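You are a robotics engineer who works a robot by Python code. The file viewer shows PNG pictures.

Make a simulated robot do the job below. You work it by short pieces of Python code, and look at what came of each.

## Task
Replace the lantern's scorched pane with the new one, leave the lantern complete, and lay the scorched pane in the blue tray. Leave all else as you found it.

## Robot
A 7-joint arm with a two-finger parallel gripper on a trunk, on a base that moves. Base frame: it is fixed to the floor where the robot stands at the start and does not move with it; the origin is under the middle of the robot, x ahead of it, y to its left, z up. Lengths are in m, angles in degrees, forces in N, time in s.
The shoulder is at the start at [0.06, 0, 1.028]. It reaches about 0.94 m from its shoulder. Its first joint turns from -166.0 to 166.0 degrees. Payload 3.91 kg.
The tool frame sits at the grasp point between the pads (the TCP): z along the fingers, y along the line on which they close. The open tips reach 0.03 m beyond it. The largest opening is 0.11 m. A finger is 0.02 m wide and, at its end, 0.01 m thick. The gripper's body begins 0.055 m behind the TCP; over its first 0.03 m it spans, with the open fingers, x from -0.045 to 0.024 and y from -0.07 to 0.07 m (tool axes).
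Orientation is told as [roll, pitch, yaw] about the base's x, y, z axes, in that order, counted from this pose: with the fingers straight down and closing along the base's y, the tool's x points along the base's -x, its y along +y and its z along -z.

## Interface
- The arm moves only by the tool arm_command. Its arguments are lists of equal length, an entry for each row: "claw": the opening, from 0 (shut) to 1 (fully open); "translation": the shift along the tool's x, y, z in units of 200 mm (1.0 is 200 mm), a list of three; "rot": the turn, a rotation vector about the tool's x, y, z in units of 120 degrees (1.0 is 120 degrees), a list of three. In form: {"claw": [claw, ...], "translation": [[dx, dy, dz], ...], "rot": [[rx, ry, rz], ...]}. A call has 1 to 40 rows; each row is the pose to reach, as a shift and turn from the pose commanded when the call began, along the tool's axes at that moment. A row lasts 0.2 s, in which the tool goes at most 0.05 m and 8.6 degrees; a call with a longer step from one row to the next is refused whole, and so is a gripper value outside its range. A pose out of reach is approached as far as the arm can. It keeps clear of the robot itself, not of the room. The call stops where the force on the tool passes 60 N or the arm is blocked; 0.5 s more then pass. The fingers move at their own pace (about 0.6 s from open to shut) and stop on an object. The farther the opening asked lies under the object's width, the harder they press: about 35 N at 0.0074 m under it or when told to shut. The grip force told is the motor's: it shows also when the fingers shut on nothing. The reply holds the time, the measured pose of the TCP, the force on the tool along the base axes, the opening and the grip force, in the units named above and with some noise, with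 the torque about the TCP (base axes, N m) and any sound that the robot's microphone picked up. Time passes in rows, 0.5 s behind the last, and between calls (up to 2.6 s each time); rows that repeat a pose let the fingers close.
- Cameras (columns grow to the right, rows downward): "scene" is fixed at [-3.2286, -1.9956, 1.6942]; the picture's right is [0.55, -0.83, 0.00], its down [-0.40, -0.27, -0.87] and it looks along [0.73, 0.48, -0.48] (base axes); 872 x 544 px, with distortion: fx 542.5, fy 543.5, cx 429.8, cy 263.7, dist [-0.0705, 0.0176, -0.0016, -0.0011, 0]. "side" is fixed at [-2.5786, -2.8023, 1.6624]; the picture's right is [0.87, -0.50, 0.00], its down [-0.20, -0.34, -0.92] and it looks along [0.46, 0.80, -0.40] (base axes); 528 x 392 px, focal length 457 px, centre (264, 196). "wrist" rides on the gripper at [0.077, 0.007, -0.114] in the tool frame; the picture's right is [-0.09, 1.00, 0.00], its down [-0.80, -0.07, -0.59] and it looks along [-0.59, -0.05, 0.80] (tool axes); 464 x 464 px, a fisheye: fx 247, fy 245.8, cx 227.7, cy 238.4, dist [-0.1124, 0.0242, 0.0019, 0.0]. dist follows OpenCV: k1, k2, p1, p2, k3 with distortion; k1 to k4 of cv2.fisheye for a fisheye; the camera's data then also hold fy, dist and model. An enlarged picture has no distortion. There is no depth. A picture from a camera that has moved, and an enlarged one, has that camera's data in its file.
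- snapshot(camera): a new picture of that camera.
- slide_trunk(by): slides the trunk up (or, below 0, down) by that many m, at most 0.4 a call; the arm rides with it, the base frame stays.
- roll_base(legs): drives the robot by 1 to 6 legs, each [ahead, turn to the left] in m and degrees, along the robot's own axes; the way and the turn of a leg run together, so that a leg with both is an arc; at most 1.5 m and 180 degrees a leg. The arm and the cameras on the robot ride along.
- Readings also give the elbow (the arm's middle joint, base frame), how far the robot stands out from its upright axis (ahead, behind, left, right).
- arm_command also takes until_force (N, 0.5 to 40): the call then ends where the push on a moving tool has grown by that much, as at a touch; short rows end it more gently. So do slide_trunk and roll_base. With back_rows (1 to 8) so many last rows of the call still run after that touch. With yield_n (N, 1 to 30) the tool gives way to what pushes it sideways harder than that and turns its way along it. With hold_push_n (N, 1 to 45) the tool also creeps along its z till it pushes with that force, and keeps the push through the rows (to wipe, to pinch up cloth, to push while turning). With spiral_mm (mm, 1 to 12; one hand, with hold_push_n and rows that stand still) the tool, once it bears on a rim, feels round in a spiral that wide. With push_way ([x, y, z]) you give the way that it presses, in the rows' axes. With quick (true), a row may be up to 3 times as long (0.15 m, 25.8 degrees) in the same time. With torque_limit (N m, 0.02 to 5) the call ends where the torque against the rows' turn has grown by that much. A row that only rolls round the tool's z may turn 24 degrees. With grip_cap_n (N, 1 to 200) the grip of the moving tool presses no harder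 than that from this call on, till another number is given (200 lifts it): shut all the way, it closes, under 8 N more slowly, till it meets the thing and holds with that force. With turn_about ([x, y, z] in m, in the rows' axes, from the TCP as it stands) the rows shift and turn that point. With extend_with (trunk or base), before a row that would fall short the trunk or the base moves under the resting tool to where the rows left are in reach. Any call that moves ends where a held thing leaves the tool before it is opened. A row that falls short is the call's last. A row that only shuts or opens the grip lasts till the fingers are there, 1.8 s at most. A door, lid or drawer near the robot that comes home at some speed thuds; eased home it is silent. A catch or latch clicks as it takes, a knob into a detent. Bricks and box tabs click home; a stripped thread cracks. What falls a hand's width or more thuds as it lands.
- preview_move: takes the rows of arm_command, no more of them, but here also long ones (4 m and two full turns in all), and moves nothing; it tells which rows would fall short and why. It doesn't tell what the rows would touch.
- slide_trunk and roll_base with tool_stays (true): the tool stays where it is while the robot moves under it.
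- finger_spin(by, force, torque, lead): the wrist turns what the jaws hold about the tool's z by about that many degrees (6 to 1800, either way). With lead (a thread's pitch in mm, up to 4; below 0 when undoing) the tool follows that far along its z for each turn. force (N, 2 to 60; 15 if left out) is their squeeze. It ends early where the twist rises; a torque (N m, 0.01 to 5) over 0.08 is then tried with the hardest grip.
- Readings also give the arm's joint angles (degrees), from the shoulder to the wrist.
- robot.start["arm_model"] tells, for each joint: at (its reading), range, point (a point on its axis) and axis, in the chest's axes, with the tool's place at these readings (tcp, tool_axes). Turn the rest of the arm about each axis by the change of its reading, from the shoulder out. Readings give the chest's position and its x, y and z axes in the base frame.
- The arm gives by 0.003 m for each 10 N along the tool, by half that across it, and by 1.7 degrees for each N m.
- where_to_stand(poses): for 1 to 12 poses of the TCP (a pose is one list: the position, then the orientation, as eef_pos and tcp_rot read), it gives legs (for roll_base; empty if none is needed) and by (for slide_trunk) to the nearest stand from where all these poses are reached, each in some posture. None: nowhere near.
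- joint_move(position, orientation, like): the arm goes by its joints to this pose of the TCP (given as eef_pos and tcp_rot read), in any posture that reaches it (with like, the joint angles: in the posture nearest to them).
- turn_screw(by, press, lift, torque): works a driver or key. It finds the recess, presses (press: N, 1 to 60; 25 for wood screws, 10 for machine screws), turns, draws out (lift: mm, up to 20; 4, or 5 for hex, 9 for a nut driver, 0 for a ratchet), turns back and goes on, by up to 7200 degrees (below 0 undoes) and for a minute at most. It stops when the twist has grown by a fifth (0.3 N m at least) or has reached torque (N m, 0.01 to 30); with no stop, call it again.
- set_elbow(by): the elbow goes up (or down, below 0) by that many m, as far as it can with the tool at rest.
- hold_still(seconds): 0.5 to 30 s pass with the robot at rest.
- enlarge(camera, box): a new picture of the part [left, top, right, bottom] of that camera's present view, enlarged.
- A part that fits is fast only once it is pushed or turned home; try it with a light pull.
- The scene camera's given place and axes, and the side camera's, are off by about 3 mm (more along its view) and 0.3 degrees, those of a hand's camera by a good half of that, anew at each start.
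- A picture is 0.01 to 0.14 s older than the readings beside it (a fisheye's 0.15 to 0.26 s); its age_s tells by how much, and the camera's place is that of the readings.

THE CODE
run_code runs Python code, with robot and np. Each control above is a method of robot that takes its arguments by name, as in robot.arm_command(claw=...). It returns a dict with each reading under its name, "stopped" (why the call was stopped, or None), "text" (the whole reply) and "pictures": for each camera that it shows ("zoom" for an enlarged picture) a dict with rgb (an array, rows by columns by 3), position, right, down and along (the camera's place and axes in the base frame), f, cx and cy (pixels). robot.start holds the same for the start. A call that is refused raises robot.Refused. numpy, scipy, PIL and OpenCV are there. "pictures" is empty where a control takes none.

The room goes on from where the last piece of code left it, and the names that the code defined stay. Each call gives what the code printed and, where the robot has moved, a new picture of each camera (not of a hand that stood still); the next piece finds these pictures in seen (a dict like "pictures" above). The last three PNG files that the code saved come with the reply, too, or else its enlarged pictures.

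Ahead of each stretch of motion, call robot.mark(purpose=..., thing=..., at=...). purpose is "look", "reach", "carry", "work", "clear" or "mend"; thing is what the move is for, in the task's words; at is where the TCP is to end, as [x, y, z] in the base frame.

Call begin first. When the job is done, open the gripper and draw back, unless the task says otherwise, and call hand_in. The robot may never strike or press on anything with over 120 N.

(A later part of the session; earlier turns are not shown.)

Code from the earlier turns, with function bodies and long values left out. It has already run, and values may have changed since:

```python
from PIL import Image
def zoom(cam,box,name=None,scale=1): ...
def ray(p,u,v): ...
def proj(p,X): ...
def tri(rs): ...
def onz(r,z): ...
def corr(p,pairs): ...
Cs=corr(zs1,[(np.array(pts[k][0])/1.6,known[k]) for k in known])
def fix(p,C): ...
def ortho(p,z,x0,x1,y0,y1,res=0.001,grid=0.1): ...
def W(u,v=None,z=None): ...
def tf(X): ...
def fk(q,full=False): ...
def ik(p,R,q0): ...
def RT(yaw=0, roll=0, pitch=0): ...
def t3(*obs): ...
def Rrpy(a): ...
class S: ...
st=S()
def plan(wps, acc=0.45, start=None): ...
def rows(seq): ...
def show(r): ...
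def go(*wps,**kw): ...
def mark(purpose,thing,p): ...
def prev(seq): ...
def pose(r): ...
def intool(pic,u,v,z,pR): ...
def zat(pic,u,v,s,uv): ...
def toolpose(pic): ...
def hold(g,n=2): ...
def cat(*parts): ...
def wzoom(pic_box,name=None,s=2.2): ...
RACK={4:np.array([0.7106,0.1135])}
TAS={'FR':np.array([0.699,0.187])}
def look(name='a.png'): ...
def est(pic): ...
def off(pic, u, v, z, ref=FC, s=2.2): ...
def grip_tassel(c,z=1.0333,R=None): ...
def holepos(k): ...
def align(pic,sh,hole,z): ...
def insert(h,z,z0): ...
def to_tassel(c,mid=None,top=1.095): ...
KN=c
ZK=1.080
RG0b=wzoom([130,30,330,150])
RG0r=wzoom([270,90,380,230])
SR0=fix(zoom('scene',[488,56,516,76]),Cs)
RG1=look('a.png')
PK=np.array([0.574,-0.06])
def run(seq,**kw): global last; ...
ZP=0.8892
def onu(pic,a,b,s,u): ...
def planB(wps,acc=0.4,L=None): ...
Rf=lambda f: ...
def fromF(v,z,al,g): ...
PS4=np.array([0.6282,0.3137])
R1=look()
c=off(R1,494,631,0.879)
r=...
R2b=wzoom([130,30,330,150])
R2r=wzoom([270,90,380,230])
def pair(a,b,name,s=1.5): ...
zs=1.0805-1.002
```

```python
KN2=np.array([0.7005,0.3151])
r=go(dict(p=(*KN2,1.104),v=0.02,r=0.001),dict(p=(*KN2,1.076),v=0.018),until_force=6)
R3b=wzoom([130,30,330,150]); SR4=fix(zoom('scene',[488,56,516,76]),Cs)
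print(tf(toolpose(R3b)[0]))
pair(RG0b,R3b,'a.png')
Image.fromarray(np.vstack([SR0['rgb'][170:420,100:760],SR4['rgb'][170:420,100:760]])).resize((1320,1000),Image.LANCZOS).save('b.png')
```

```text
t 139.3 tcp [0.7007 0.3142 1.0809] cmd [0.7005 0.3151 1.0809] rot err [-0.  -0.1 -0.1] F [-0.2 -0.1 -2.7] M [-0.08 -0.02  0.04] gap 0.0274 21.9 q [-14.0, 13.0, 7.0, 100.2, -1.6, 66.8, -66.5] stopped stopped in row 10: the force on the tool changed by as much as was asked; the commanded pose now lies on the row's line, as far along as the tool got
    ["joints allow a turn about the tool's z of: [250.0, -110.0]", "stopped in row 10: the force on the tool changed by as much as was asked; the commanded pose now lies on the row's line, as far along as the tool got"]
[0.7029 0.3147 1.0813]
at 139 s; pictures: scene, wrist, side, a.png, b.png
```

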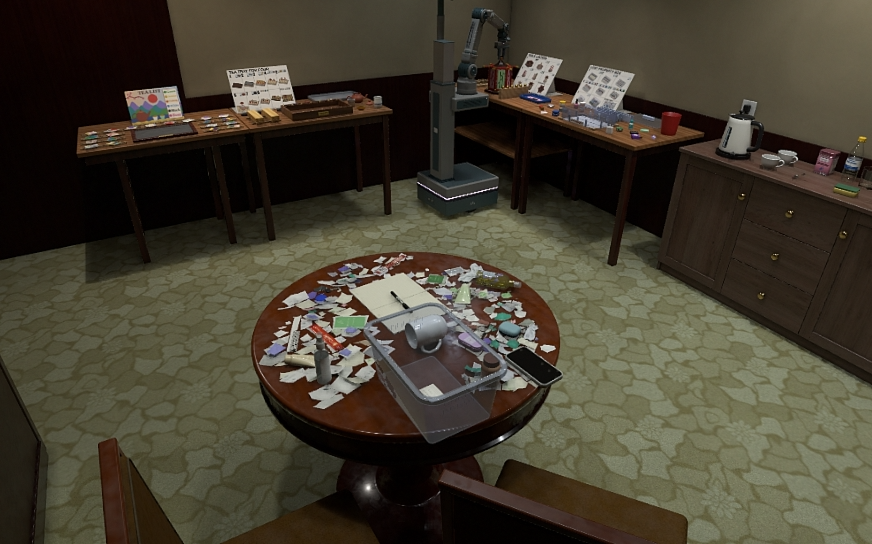

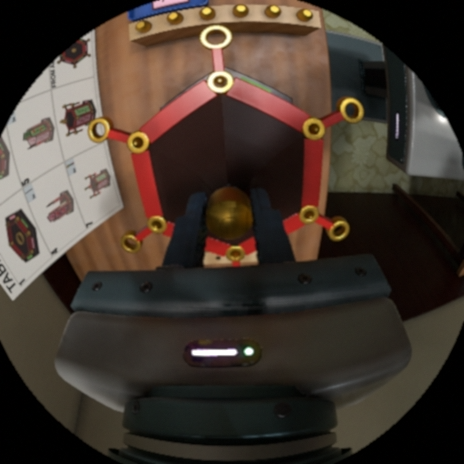

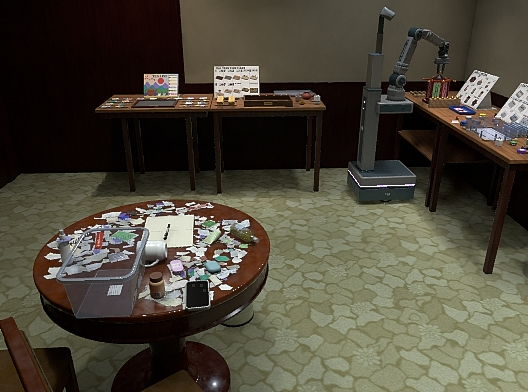

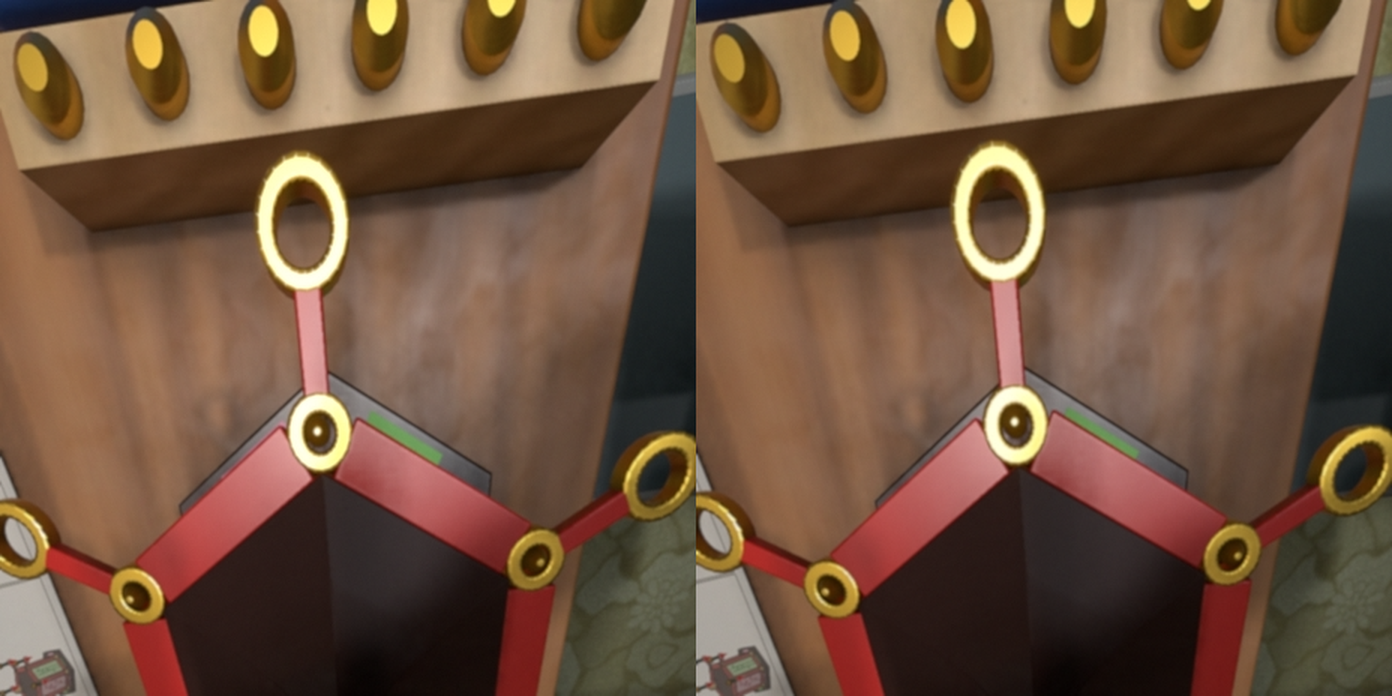

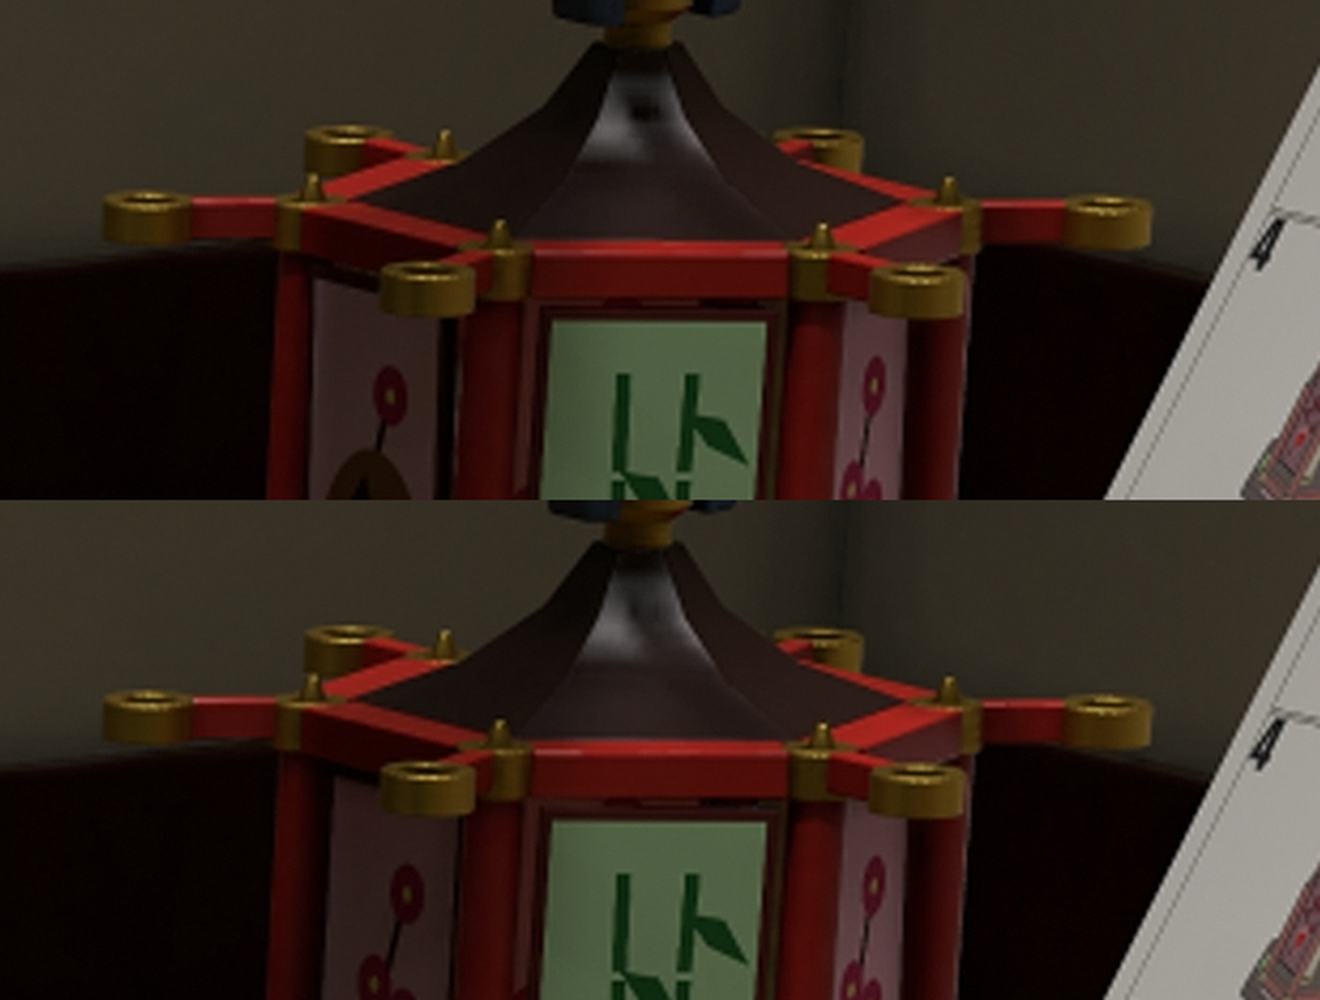

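```python
def fetch(k,top=1.125,first=None):
    h=RACK[k]; p=tf(st.p); mark('reach','lantern tassel',(*h,0.9058))
    w=(first or [dict(p=(p[0],p[1],top),r=0.025)])+[dict(p=(*h,top),g=0.031,r=0.09),dict(p=(*h,0.94),r=0),dict(p=(*h,0.9058),v=0.08)]
    r=run(cat(w,('g',0.0170,2))); assert not r['stopped'] and 0.019<r['finger_gap']<0.0215
def carry(k,name,top=1.14,r1=0.07,r2=0.027,R=None):
    h=RACK[k]; c=TAS[name]; mark('carry','lantern tassel',(*c,1.034))
    return go(dict(p=(*h,0.98),v=0.13,r=0),dict(p=(*h,top),r=r1),dict(p=(*c,top),r=r2),dict(p=(*c,1.112),v=0.12))
mark('clear','lantern roof',(*KN2,1.125)); run(hold(0.046,2))
fetch(3,1.135,[dict(p=(*KN2,1.112),v=0.12,r=0),dict(p=(*KN2,1.135),r=0.023)])
r=carry(3,'BL',1.205,0.11,0.08)
M1=look(); SM=fix(zoom('scene',[488,50,516,76],'b.png',1.6),Cs)
```

```text
t 140.0 tcp [0.7008 0.3143 1.0808] cmd [0.7005 0.3151 1.0809] rot err [-0.  -0.1 -0.1] F [-0.1  0.5  0.1] M [-0.03 -0.04  0.  ] gap 0.0463 0.0 q [-14.0, 13.1, 7.0, 100.1, -1.6, 66.8, -66.5] stopped None
    ['mean force: [-0.26, 0.03, -0.33]', "joints allow a turn about the tool's z of: [250.0, -110.0]"]
t 144.1 tcp [0.6688 0.1131 0.9059] cmd [0.6686 0.1117 0.9058] rot err [0.3 0.2 0. ] F [1.4 0.8 0.8] M [-0.    0.03 -0.01] gap 0.02 14.7 q [4.0, 19.3, -3.1, 125.4, 2.3, 35.5, -96.8] stopped None
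    ['mean force: [0.38, 0.13, 0.79]', "joints allow a turn about the tool's z of: [330.0, -140.0]"]
t 148.8 tcp [0.7035 0.4414 1.1122] cmd [0.7022 0.4418 1.112 ] rot err [0.2 0.1 0. ] F [ 0.7  0.4 -0.6] M [ 0.02 -0.02  0.  ] gap 0.02 14.2 q [-22.2, 21.7, 14.6, 83.3, -5.4, 75.5, -50.8] stopped None
    ["joints allow a turn about the tool's z of: [240.0, -130.0]"]
at 149 s; pictures: scene, wrist, side, a.png, b.png
```

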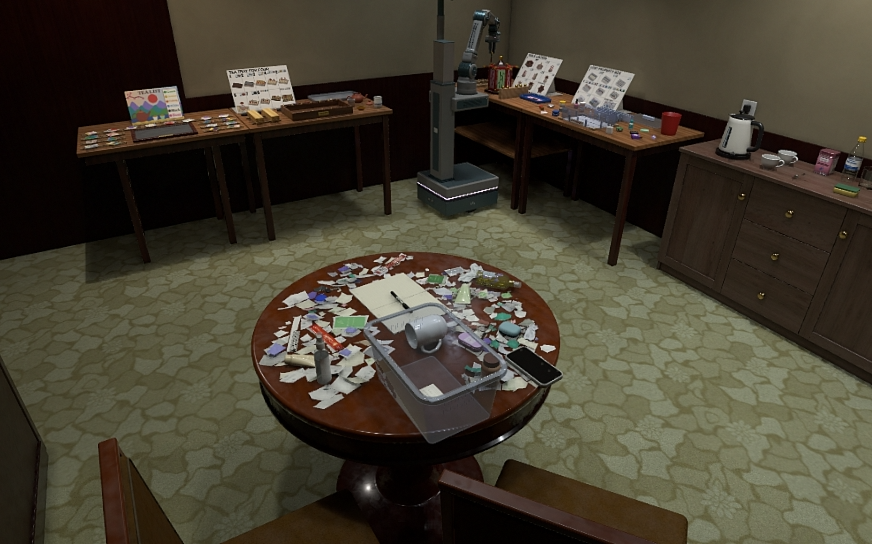

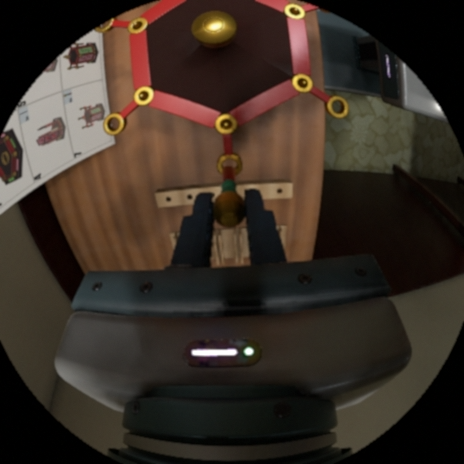

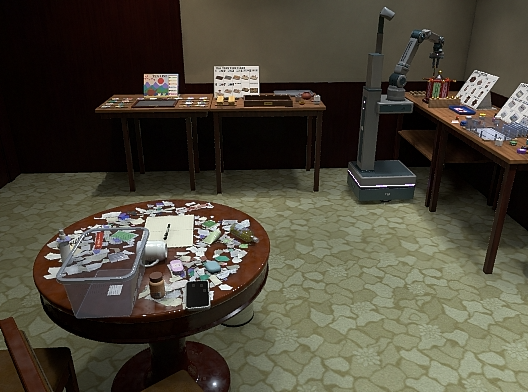

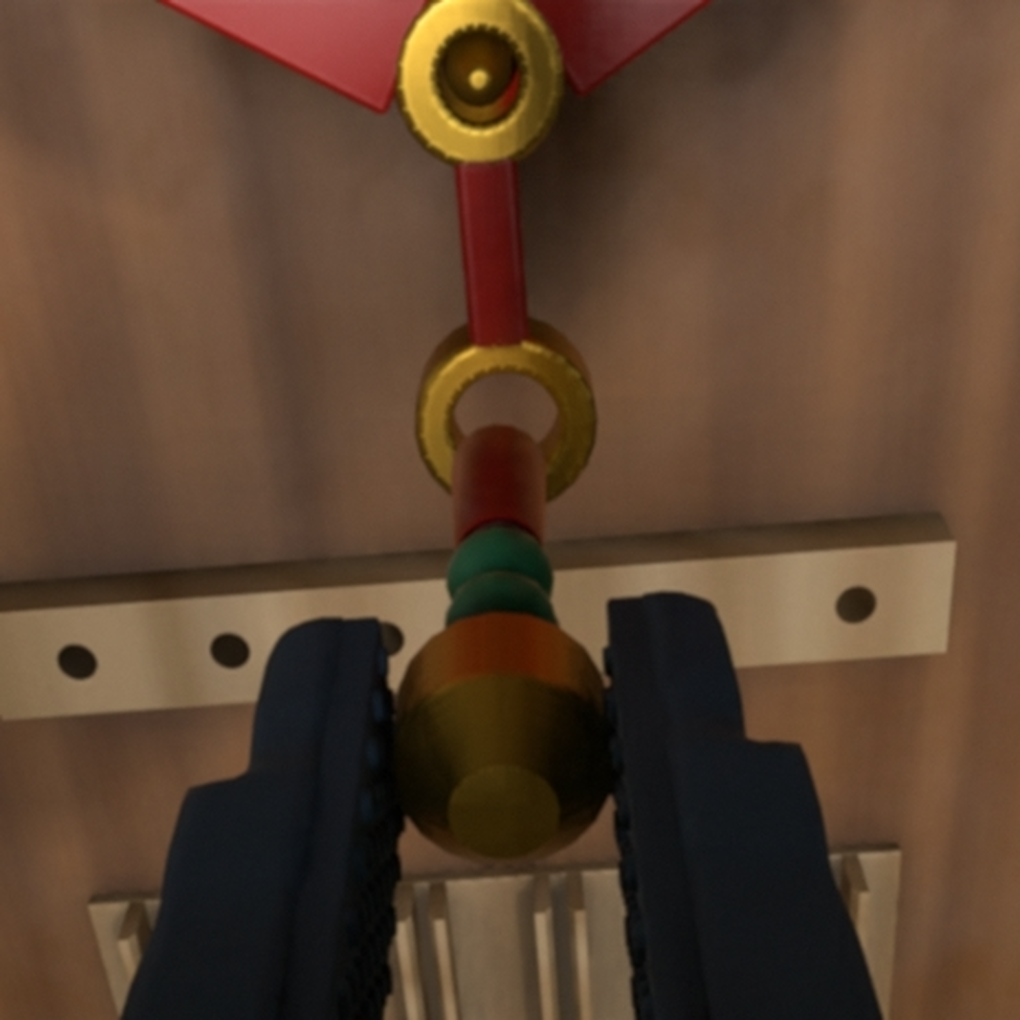

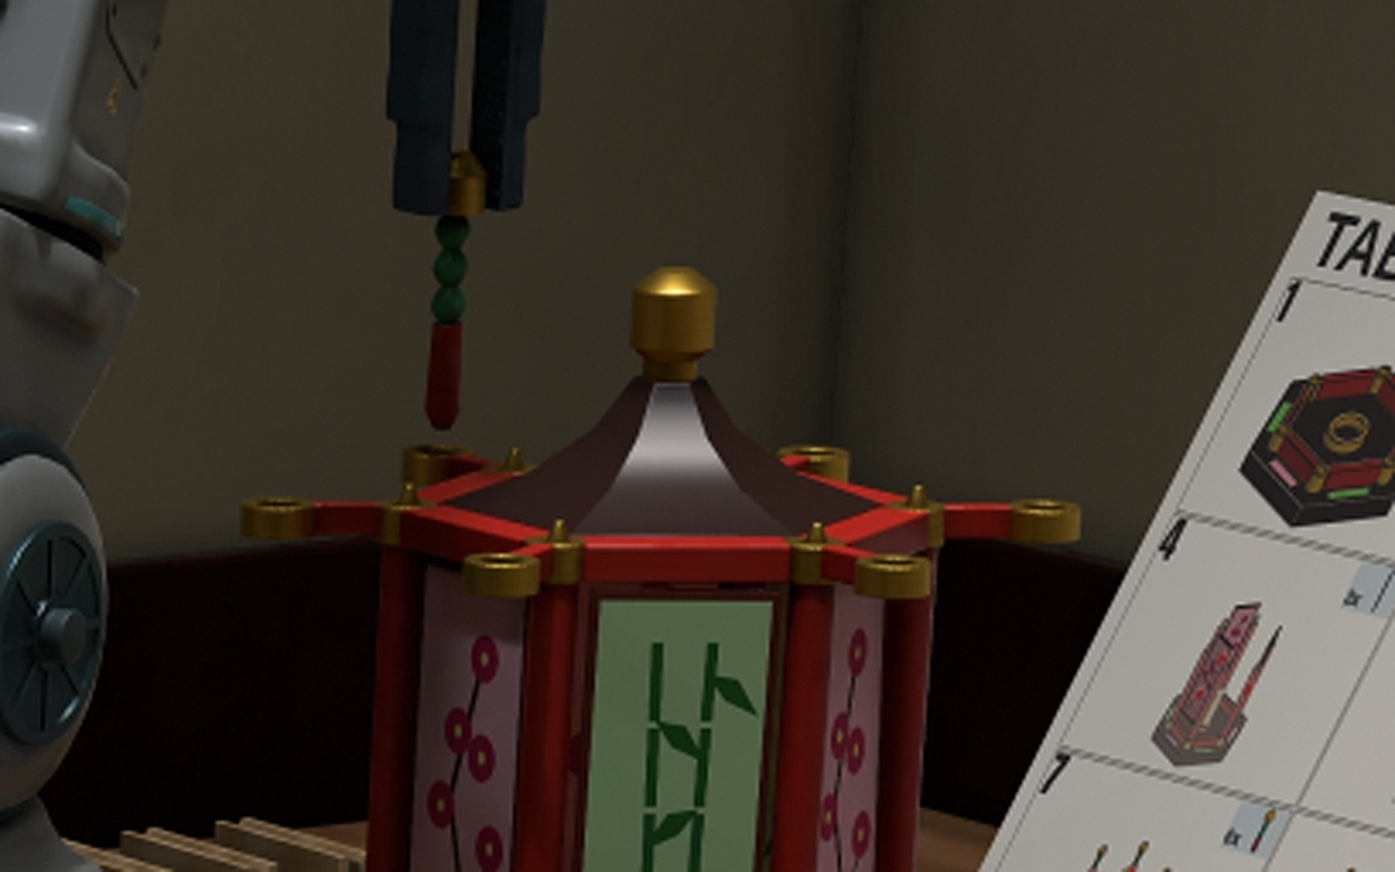

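```python
def hang(pic,sh,ring,name,z=1.0338):
    c=align(pic,sh,ring,1.0025); assert np.linalg.norm(c-TAS[name])<0.0035
    r=insert(c,z,1.112); assert not r['stopped'] and np.linalg.norm(r['contact_force'])<3.5
    mark('clear','lantern tassel',(*c,1.07)); run(hold(0.033,1)); return c
c=hang(M1,(499,471),(506,426),'BL')
fetch(2,1.135,[dict(p=(*c,1.06),v=0.15,r=0),dict(p=(*c,1.135),r=0.06)])
r=carry(2,'L')
M2=look()
```

```text
shoulder [-0.0022  0.001 ]
in tool [-0.0019  0.0021  0.1097] z cam/read/cmd 1.1122 1.1122 1.112 shift [-0.001  -0.0002] -> cmd [0.7012 0.4416]
t 150.6 tcp [0.7024 0.4422 1.0343] cmd [0.7012 0.4416 1.0338] rot err [0.2 0.1 0. ] F [0.1 0.4 0.6] M [0.01 0.02 0.02] gap 0.02 13.6 q [-23.9, 24.4, 12.0, 92.0, -5.4, 64.0, -50.7] stopped None
    ["joints allow a turn about the tool's z of: [270.0, -160.0]"]
t 151.1 tcp [0.7024 0.4424 1.0341] cmd [0.7012 0.4416 1.0338] rot err [ 0.1  0.1 -0.1] F [ 0.6 -0.5 -0.3] M [ 0.   -0.03 -0.02] gap 0.0328 0.1 q [-23.9, 24.4, 12.0, 92.0, -5.4, 64.1, -50.7] stopped None
    ['mean force: [-0.05, -0.12, 0.59]', "joints allow a turn about the tool's z of: [270.0, -160.0]"]
t 156.0 tcp [0.629  0.1125 0.9053] cmd [0.6271 0.1137 0.9058] rot err [ 0.4 -0.1 -0. ] F [ 0.6 -1.4  0.4] M [0.04 0.01 0.  ] gap 0.0198 14.0 q [3.4, 14.8, -4.1, 132.7, 2.5, 32.6, -97.4] stopped None
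    ['mean force: [-0.21, 0.5, 0.36]', "joints allow a turn about the tool's z of: [330.0, -140.0]"]
t 159.6 tcp [0.5897 0.3805 1.1123] cmd [0.5904 0.3794 1.112 ] rot err [ 0.4 -0.1 -0. ] F [ 0.7  0.4 -0.1] M [ 0.   -0.01  0.  ] gap 0.0198 13.7 q [-16.1, 2.3, 19.1, 108.5, -0.6, 69.1, -52.5] stopped None
    ["joints allow a turn about the tool's z of: [220.0, -120.0]"]
at 160 s; pictures: scene, wrist, side, a.png
```

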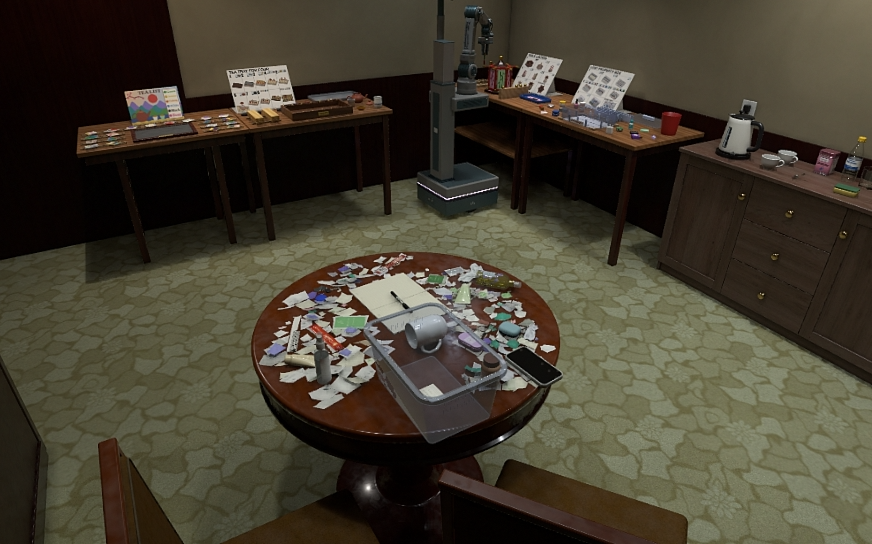

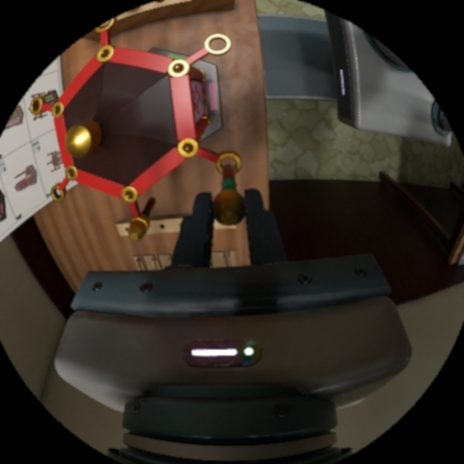

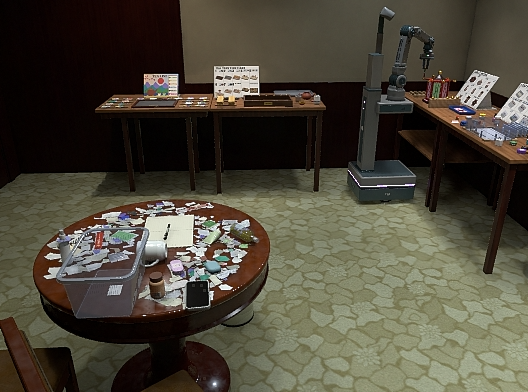

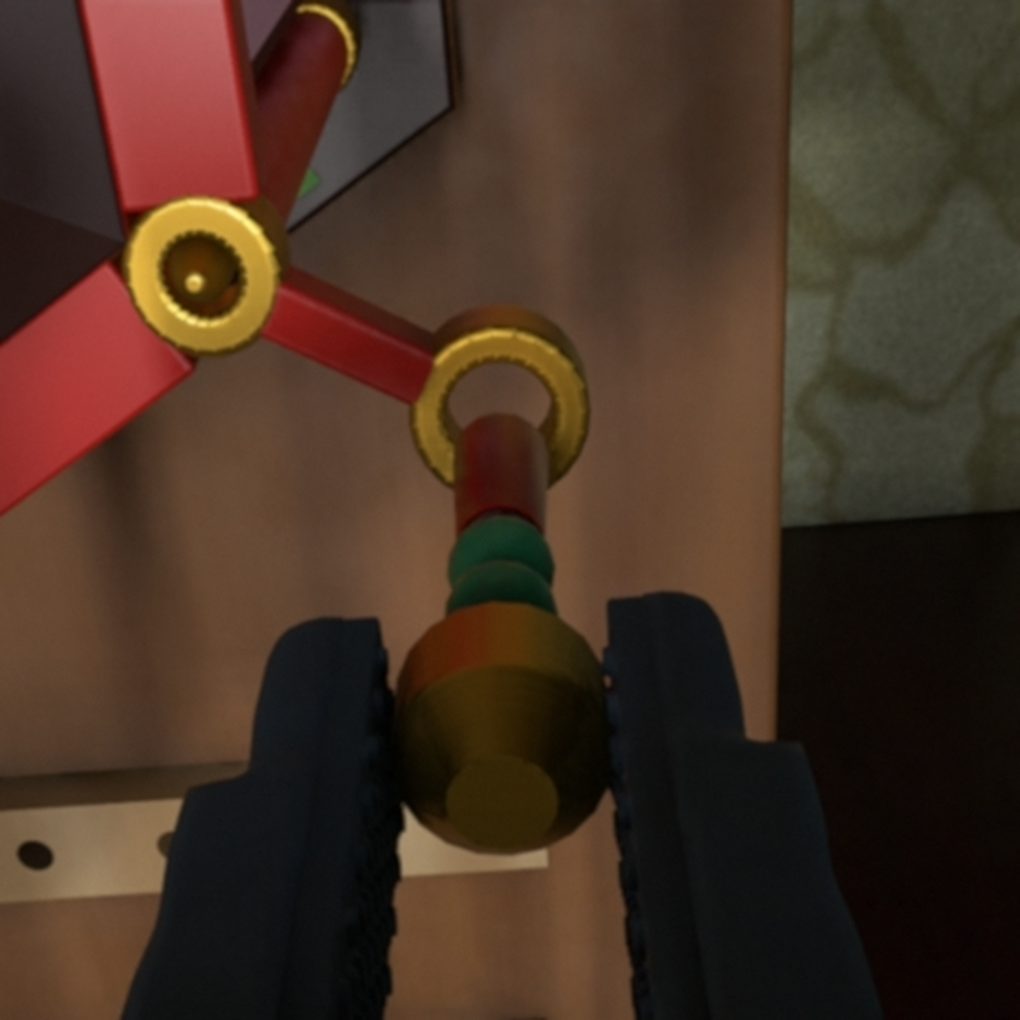

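```python
c=hang(M2,(501,460),(500,413),'L')
def up(c,top): return [dict(p=(*c,1.055),v=0.15,r=0),dict(p=(*c,top),r=0.035)]
fetch(1,1.09,up(c,1.09))
r=carry(1,'FL')
M3=look()
```

```text
shoulder [-0.0007  0.0014]
in tool [-0.0002  0.0014  0.11  ] z cam/read/cmd 1.1128 1.1123 1.112 shift [ 0.     -0.0005] -> cmd [0.5905 0.3788]
t 161.4 tcp [0.5903 0.3783 1.0344] cmd [0.5905 0.3788 1.0338] rot err [ 0.4 -0.2 -0. ] F [0.3 0.3 2.2] M [0.   0.   0.02] gap 0.0198 13.9 q [-16.7, 6.8, 19.2, 117.0, -2.4, 56.4, -50.8] stopped None
    ["joints allow a turn about the tool's z of: [220.0, -120.0]"]
t 162.0 tcp [0.5906 0.3787 1.0332] cmd [0.5905 0.3788 1.0338] rot err [ 0.4 -0.2 -0. ] F [0.6 0.4 0.3] M [0.02 0.01 0.  ] gap 0.033 0.0 q [-16.7, 6.8, 19.3, 117.1, -2.5, 56.3, -50.8] stopped None
    ['mean force: [0.17, -0.33, 1.61]', "joints allow a turn about the tool's z of: [220.0, -120.0]"]
t 166.1 tcp [0.5849 0.1155 0.9058] cmd [0.5844 0.1148 0.9058] rot err [ 0.4 -0.   0. ] F [ 0.  -1.1  1.1] M [0.01 0.   0.  ] gap 0.0201 13.9 q [2.8, 10.1, -5.0, 140.0, 2.3, 30.1, -97.8] stopped None
    ['mean force: [0.25, -0.02, 0.16]', "joints allow a turn about the tool's z of: [330.0, -80.0]"]
t 169.2 tcp [0.591  0.2507 1.1129] cmd [0.5902 0.2519 1.112 ] rot err [ 0.3 -0.1 -0. ] F [0.4 0.7 0.3] M [ 0.01  0.03 -0.03] gap 0.0201 13.9 q [-6.7, -6.8, 9.2, 118.1, 1.4, 68.5, -72.6] stopped None
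    ["joints allow a turn about the tool's z of: [250.0, -100.0]"]
at 169 s; pictures: scene, wrist, side, a.png
```

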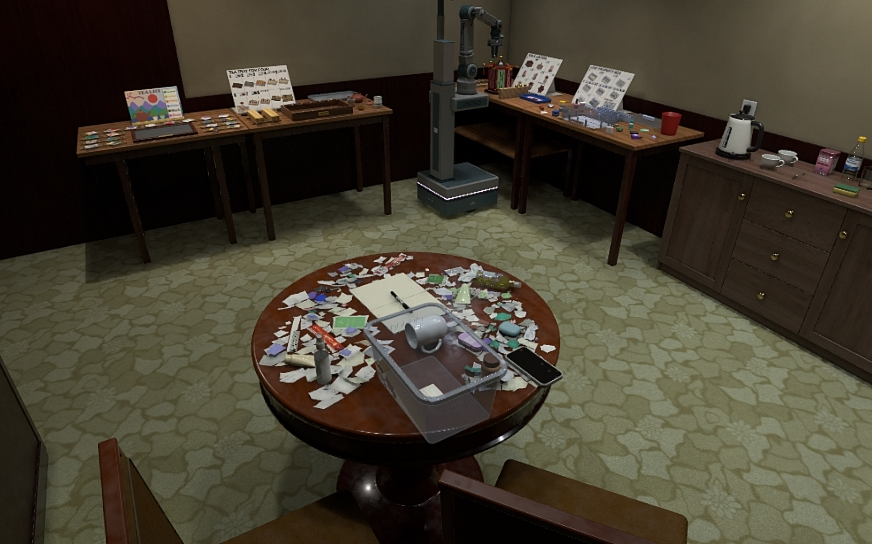

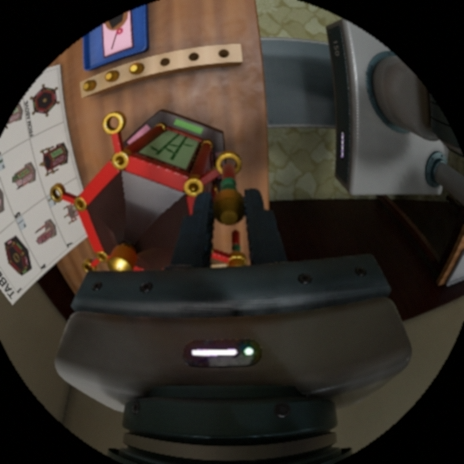

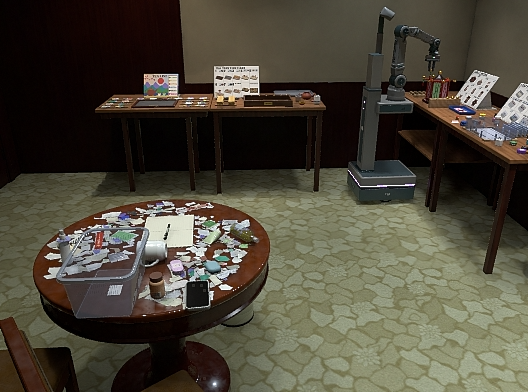

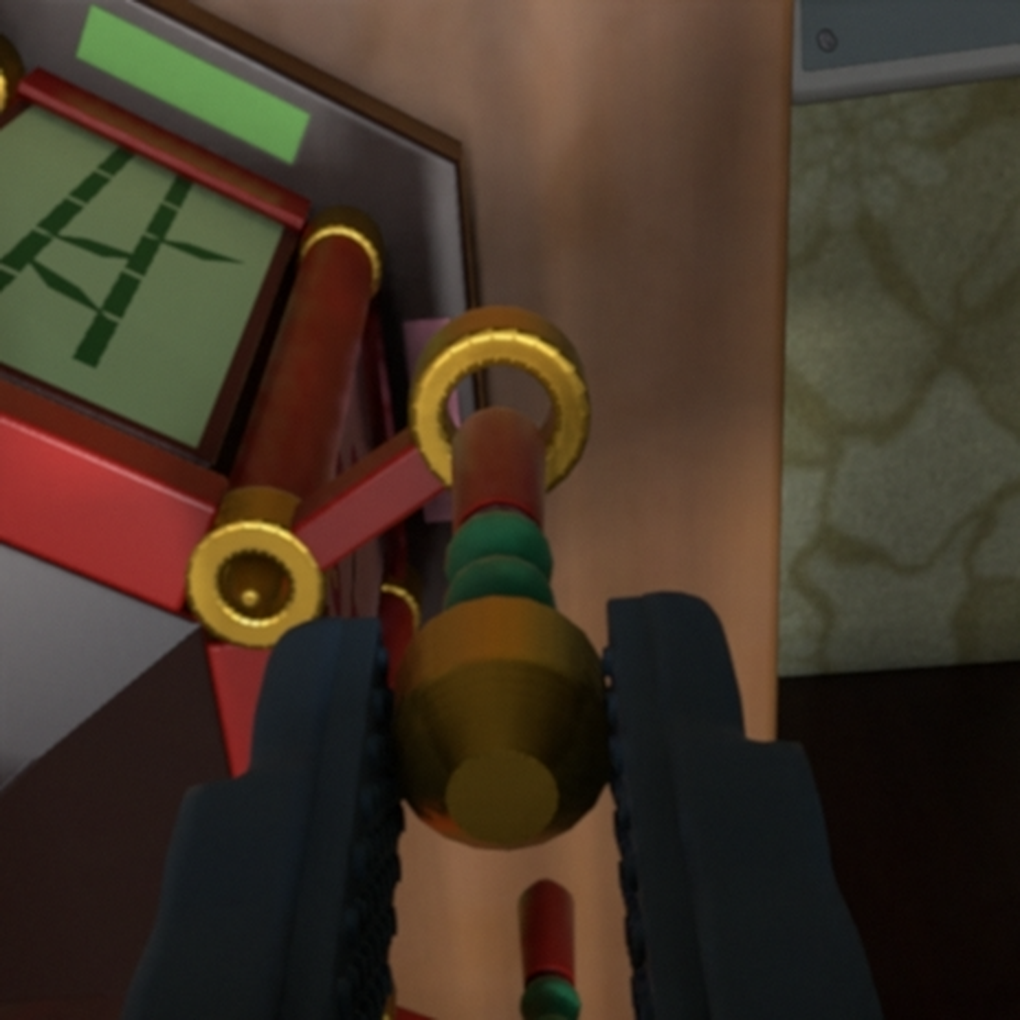

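```python
c=hang(M3,(499,453),(501,413),'FL',1.0347)
fetch(5,1.09,up(c,1.09))
r=carry(5,'BR')
M4=look()
```

```text
shoulder [0.0002 0.0012]
in tool [-0.0002  0.0015  0.11  ] z cam/read/cmd 1.1121 1.1129 1.112 shift [-0.0003  0.0004] -> cmd [0.5899 0.2523]
t 170.9 tcp [0.5903 0.2528 1.0334] cmd [0.5899 0.2523 1.0347] rot err [ 0.3 -0.1 -0. ] F [ 0.3 -0.2  0. ] M [ 0.   -0.04 -0.03] gap 0.0201 13.9 q [-7.1, -2.1, 9.6, 126.8, 0.6, 55.1, -71.7] stopped None
    ["joints allow a turn about the tool's z of: [240.0, -100.0]"]
t 171.5 tcp [0.5904 0.253  1.0335] cmd [0.5899 0.2523 1.0347] rot err [ 0.3 -0.1 -0. ] F [0.4 0.2 0.7] M [ 0.01 -0.    0.01] gap 0.0327 0.1 q [-7.1, -2.1, 9.6, 126.8, 0.6, 55.1, -71.6] stopped None
    ['mean force: [0.04, 0.2, 0.07]', "joints allow a turn about the tool's z of: [240.0, -100.0]"]
t 175.4 tcp [0.7529 0.1135 0.9058] cmd [0.7527 0.1124 0.9058] rot err [-0.1 -0.1  0.1] F [ 0.1 -1.2 -0.2] M [-0.02 -0.02 -0.02] gap 0.0199 13.9 q [5.7, 28.4, 0.0, 109.1, 0.1, 42.3, -93.7] stopped None
    ['mean force: [-0.24, -0.03, -0.36]', "joints allow a turn about the tool's z of: [320.0, -130.0]"]
t 179.1 tcp [0.8119 0.3777 1.113 ] cmd [0.8114 0.3769 1.112 ] rot err [-0.1 -0.1  0.1] F [ 0.6  0.2 -0.1] M [0.   0.   0.01] gap 0.0199 13.5 q [-17.4, 32.0, 7.0, 66.3, -3.7, 81.8, -64.2] stopped None
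    ["joints allow a turn about the tool's z of: [260.0, -120.0]"]
at 179 s; pictures: scene, wrist, side, a.png
```

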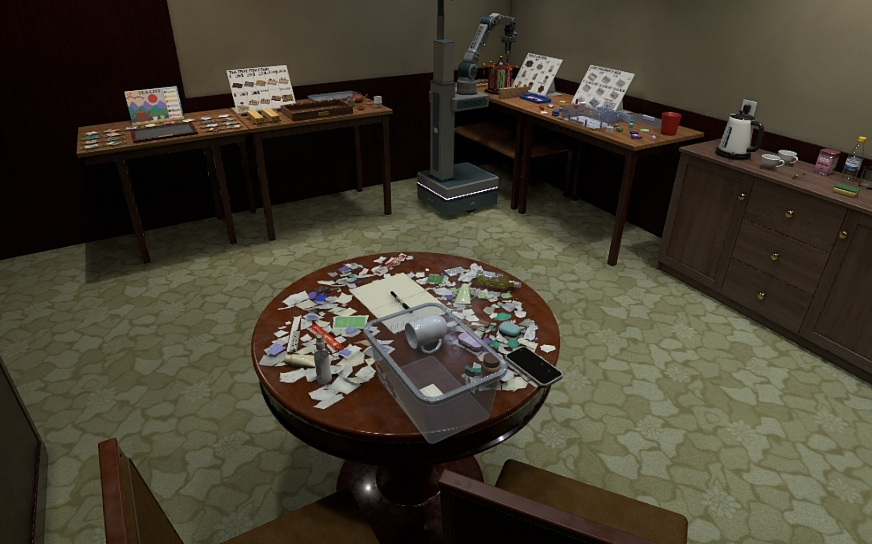

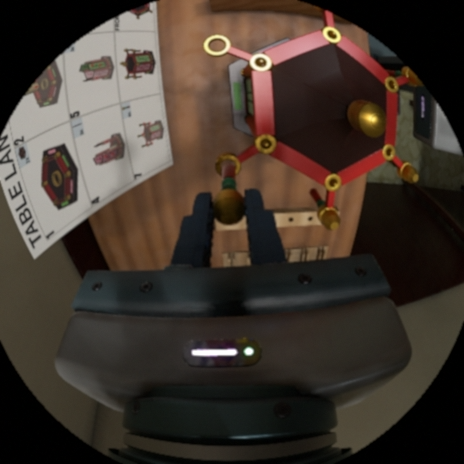

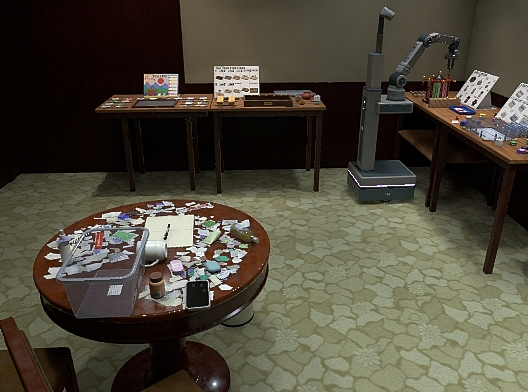

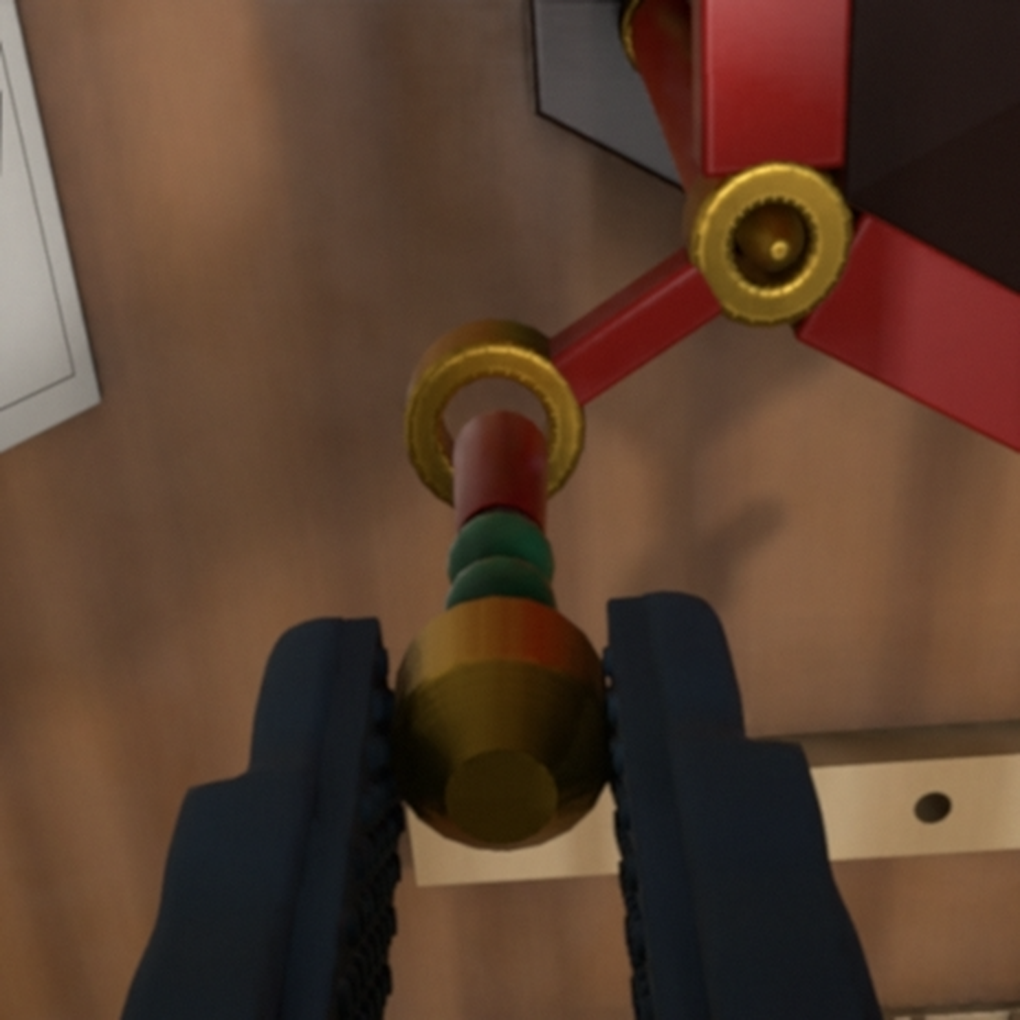

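```python
c=hang(M4,(501,457),(495,430),'BR',1.0343)
fetch(6,1.09,up(c,1.09))
r=carry(6,'R')
M5=look()
```

```text
shoulder [-0.0004  0.0014]
in tool [-0.0025  0.0005  0.1102] z cam/read/cmd 1.1123 1.113 1.112 shift [0.0009 0.0022] -> cmd [0.8124 0.379 ]
t 181.0 tcp [0.8137 0.3797 1.0348] cmd [0.8124 0.379  1.0343] rot err [-0.1 -0.1  0.1] F [-0.6  0.8  0. ] M [ 0.   -0.02 -0.01] gap 0.0199 13.6 q [-18.5, 34.1, 5.0, 75.5, -3.0, 70.4, -64.4] stopped None
    ["joints allow a turn about the tool's z of: [270.0, -140.0]"]
t 181.6 tcp [0.8137 0.3799 1.0343] cmd [0.8124 0.379  1.0343] rot err [-0.1 -0.1  0.1] F [ 0.6  0.2 -1. ] M [-0.03 -0.01  0.01] gap 0.033 0.0 q [-18.5, 34.1, 5.0, 75.5, -3.0, 70.4, -64.3] stopped None
    ['mean force: [0.31, 0.12, 0.28]', "joints allow a turn about the tool's z of: [270.0, -140.0]"]
t 185.7 tcp [0.7961 0.1127 0.9053] cmd [0.7959 0.113  0.9058] rot err [ 0.2 -0.2  0.2] F [-0.   0.3  0.7] M [0.01 0.02 0.02] gap 0.0197 13.4 q [5.4, 33.5, -0.1, 99.9, 0.3, 46.4, -93.8] stopped None
    ['mean force: [-0.27, 0.06, 0.35]', "joints allow a turn about the tool's z of: [310.0, -130.0]"]
t 188.8 tcp [0.8125 0.25   1.1124] cmd [0.8113 0.2503 1.112 ] rot err [ 0.2 -0.2  0.2] F [ 0.3 -0.1 -0.4] M [-0.    0.02  0.04] gap 0.0197 13.4 q [-5.9, 25.3, 4.8, 77.1, -2.0, 77.5, -77.4] stopped None
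    ["joints allow a turn about the tool's z of: [290.0, -100.0]"]
at 189 s; pictures: scene, wrist, side, a.png
```

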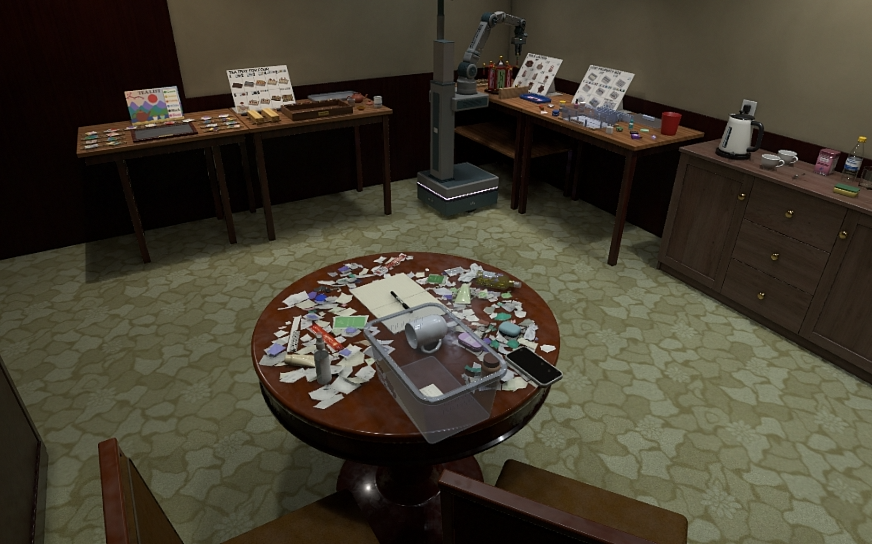

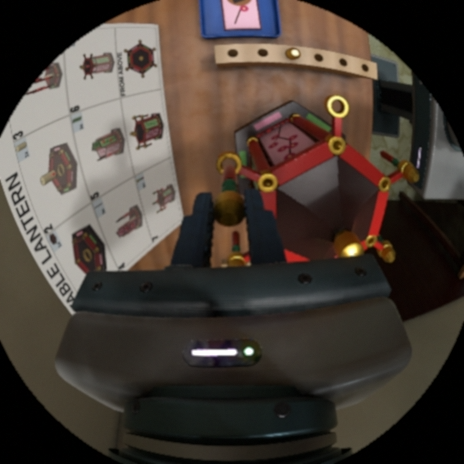

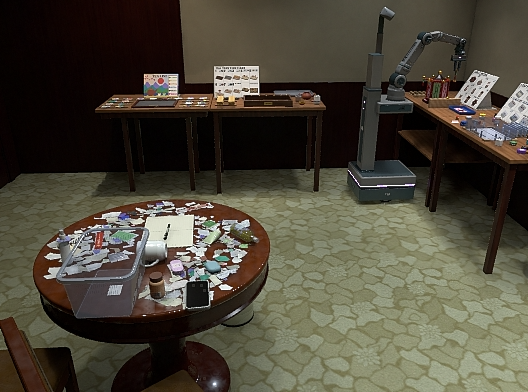

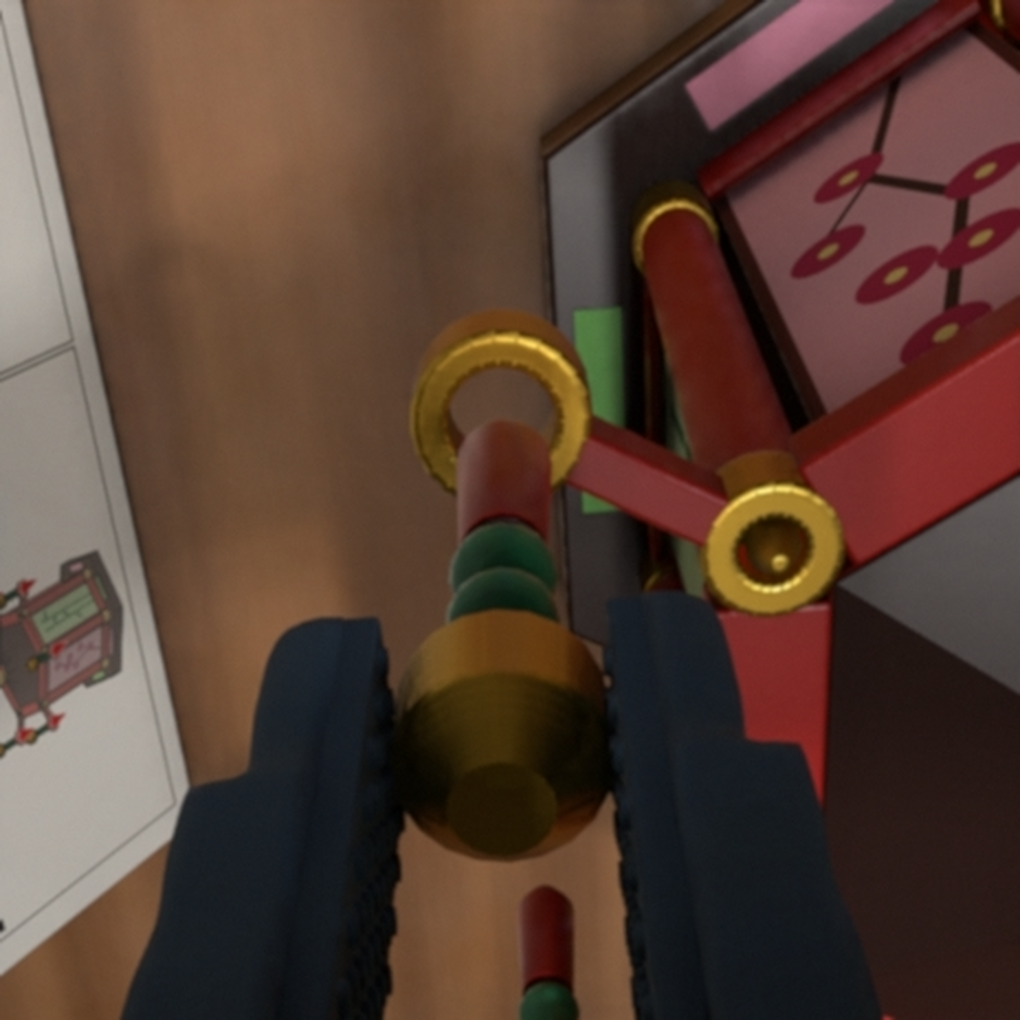

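```python
c=hang(M5,(504,466),(501,418),'R',1.0343)
fetch(4,1.09,up(c,1.09))
h=RACK[4]; c=TAS['FR']; mark('carry','lantern tassel',(*c,1.034))
r=go(dict(p=(*h,0.99),v=0.13,r=0),dict(p=(*h,1.14),R=RT(32),r=0.035),dict(p=(*c,1.14),R=RT(3),r=0.027),dict(p=(*c,1.112),R=RT(0),v=0.12))
M6=look()
```

```text
shoulder [-0.0016  0.0017]
in tool [-0.0007  0.0015  0.1095] z cam/read/cmd 1.1116 1.1124 1.112 shift [ 0.0002 -0.0008] -> cmd [0.8115 0.2495]
t 190.8 tcp [0.8109 0.2504 1.0349] cmd [0.8115 0.2495 1.0343] rot err [ 0.2 -0.2  0.2] F [-0.3  0.8  0.3] M [-0.01 -0.    0.02] gap 0.0197 13.0 q [-5.6, 27.8, 5.0, 86.1, -2.4, 66.0, -77.1] stopped None
    ["joints allow a turn about the tool's z of: [290.0, -130.0]"]
t 191.4 tcp [0.811  0.2506 1.0348] cmd [0.8115 0.2495 1.0343] rot err [ 0.1 -0.2  0.2] F [-0.6  1.4  0.1] M [ 0.   -0.02  0.01] gap 0.0327 0.0 q [-5.6, 27.8, 5.0, 86.0, -2.4, 66.0, -77.0] stopped None
    ['mean force: [0.07, -0.24, 0.06]', "joints allow a turn about the tool's z of: [290.0, -130.0]"]
t 195.1 tcp [0.7103 0.1131 0.9059] cmd [0.7106 0.1135 0.9058] rot err [-0.1  0.1  0.1] F [ 0.1 -0.2 -0.2] M [ 0.   -0.02  0.01] gap 0.0199 13.6 q [5.3, 23.8, -0.7, 117.3, 0.4, 38.9, -94.4] stopped None
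    ['mean force: [-0.21, -0.14, 0.25]', "joints allow a turn about the tool's z of: [320.0, -130.0]"]
t 199.2 tcp [0.6998 0.1865 1.11  ] cmd [0.699 0.187 1.112] rot err [ 0.3 -0.3 -0.1] F [-0.1 -0.3 -0.6] M [ 0.    0.   -0.01] gap 0.0199 13.7 q [-7.8, 6.9, -4.5, 103.0, 0.8, 69.7, 5.2] stopped None
    ["joints allow a turn about the tool's z of: [170.0, -180.0]"]
at 199 s; pictures: scene, wrist, side, a.png
```

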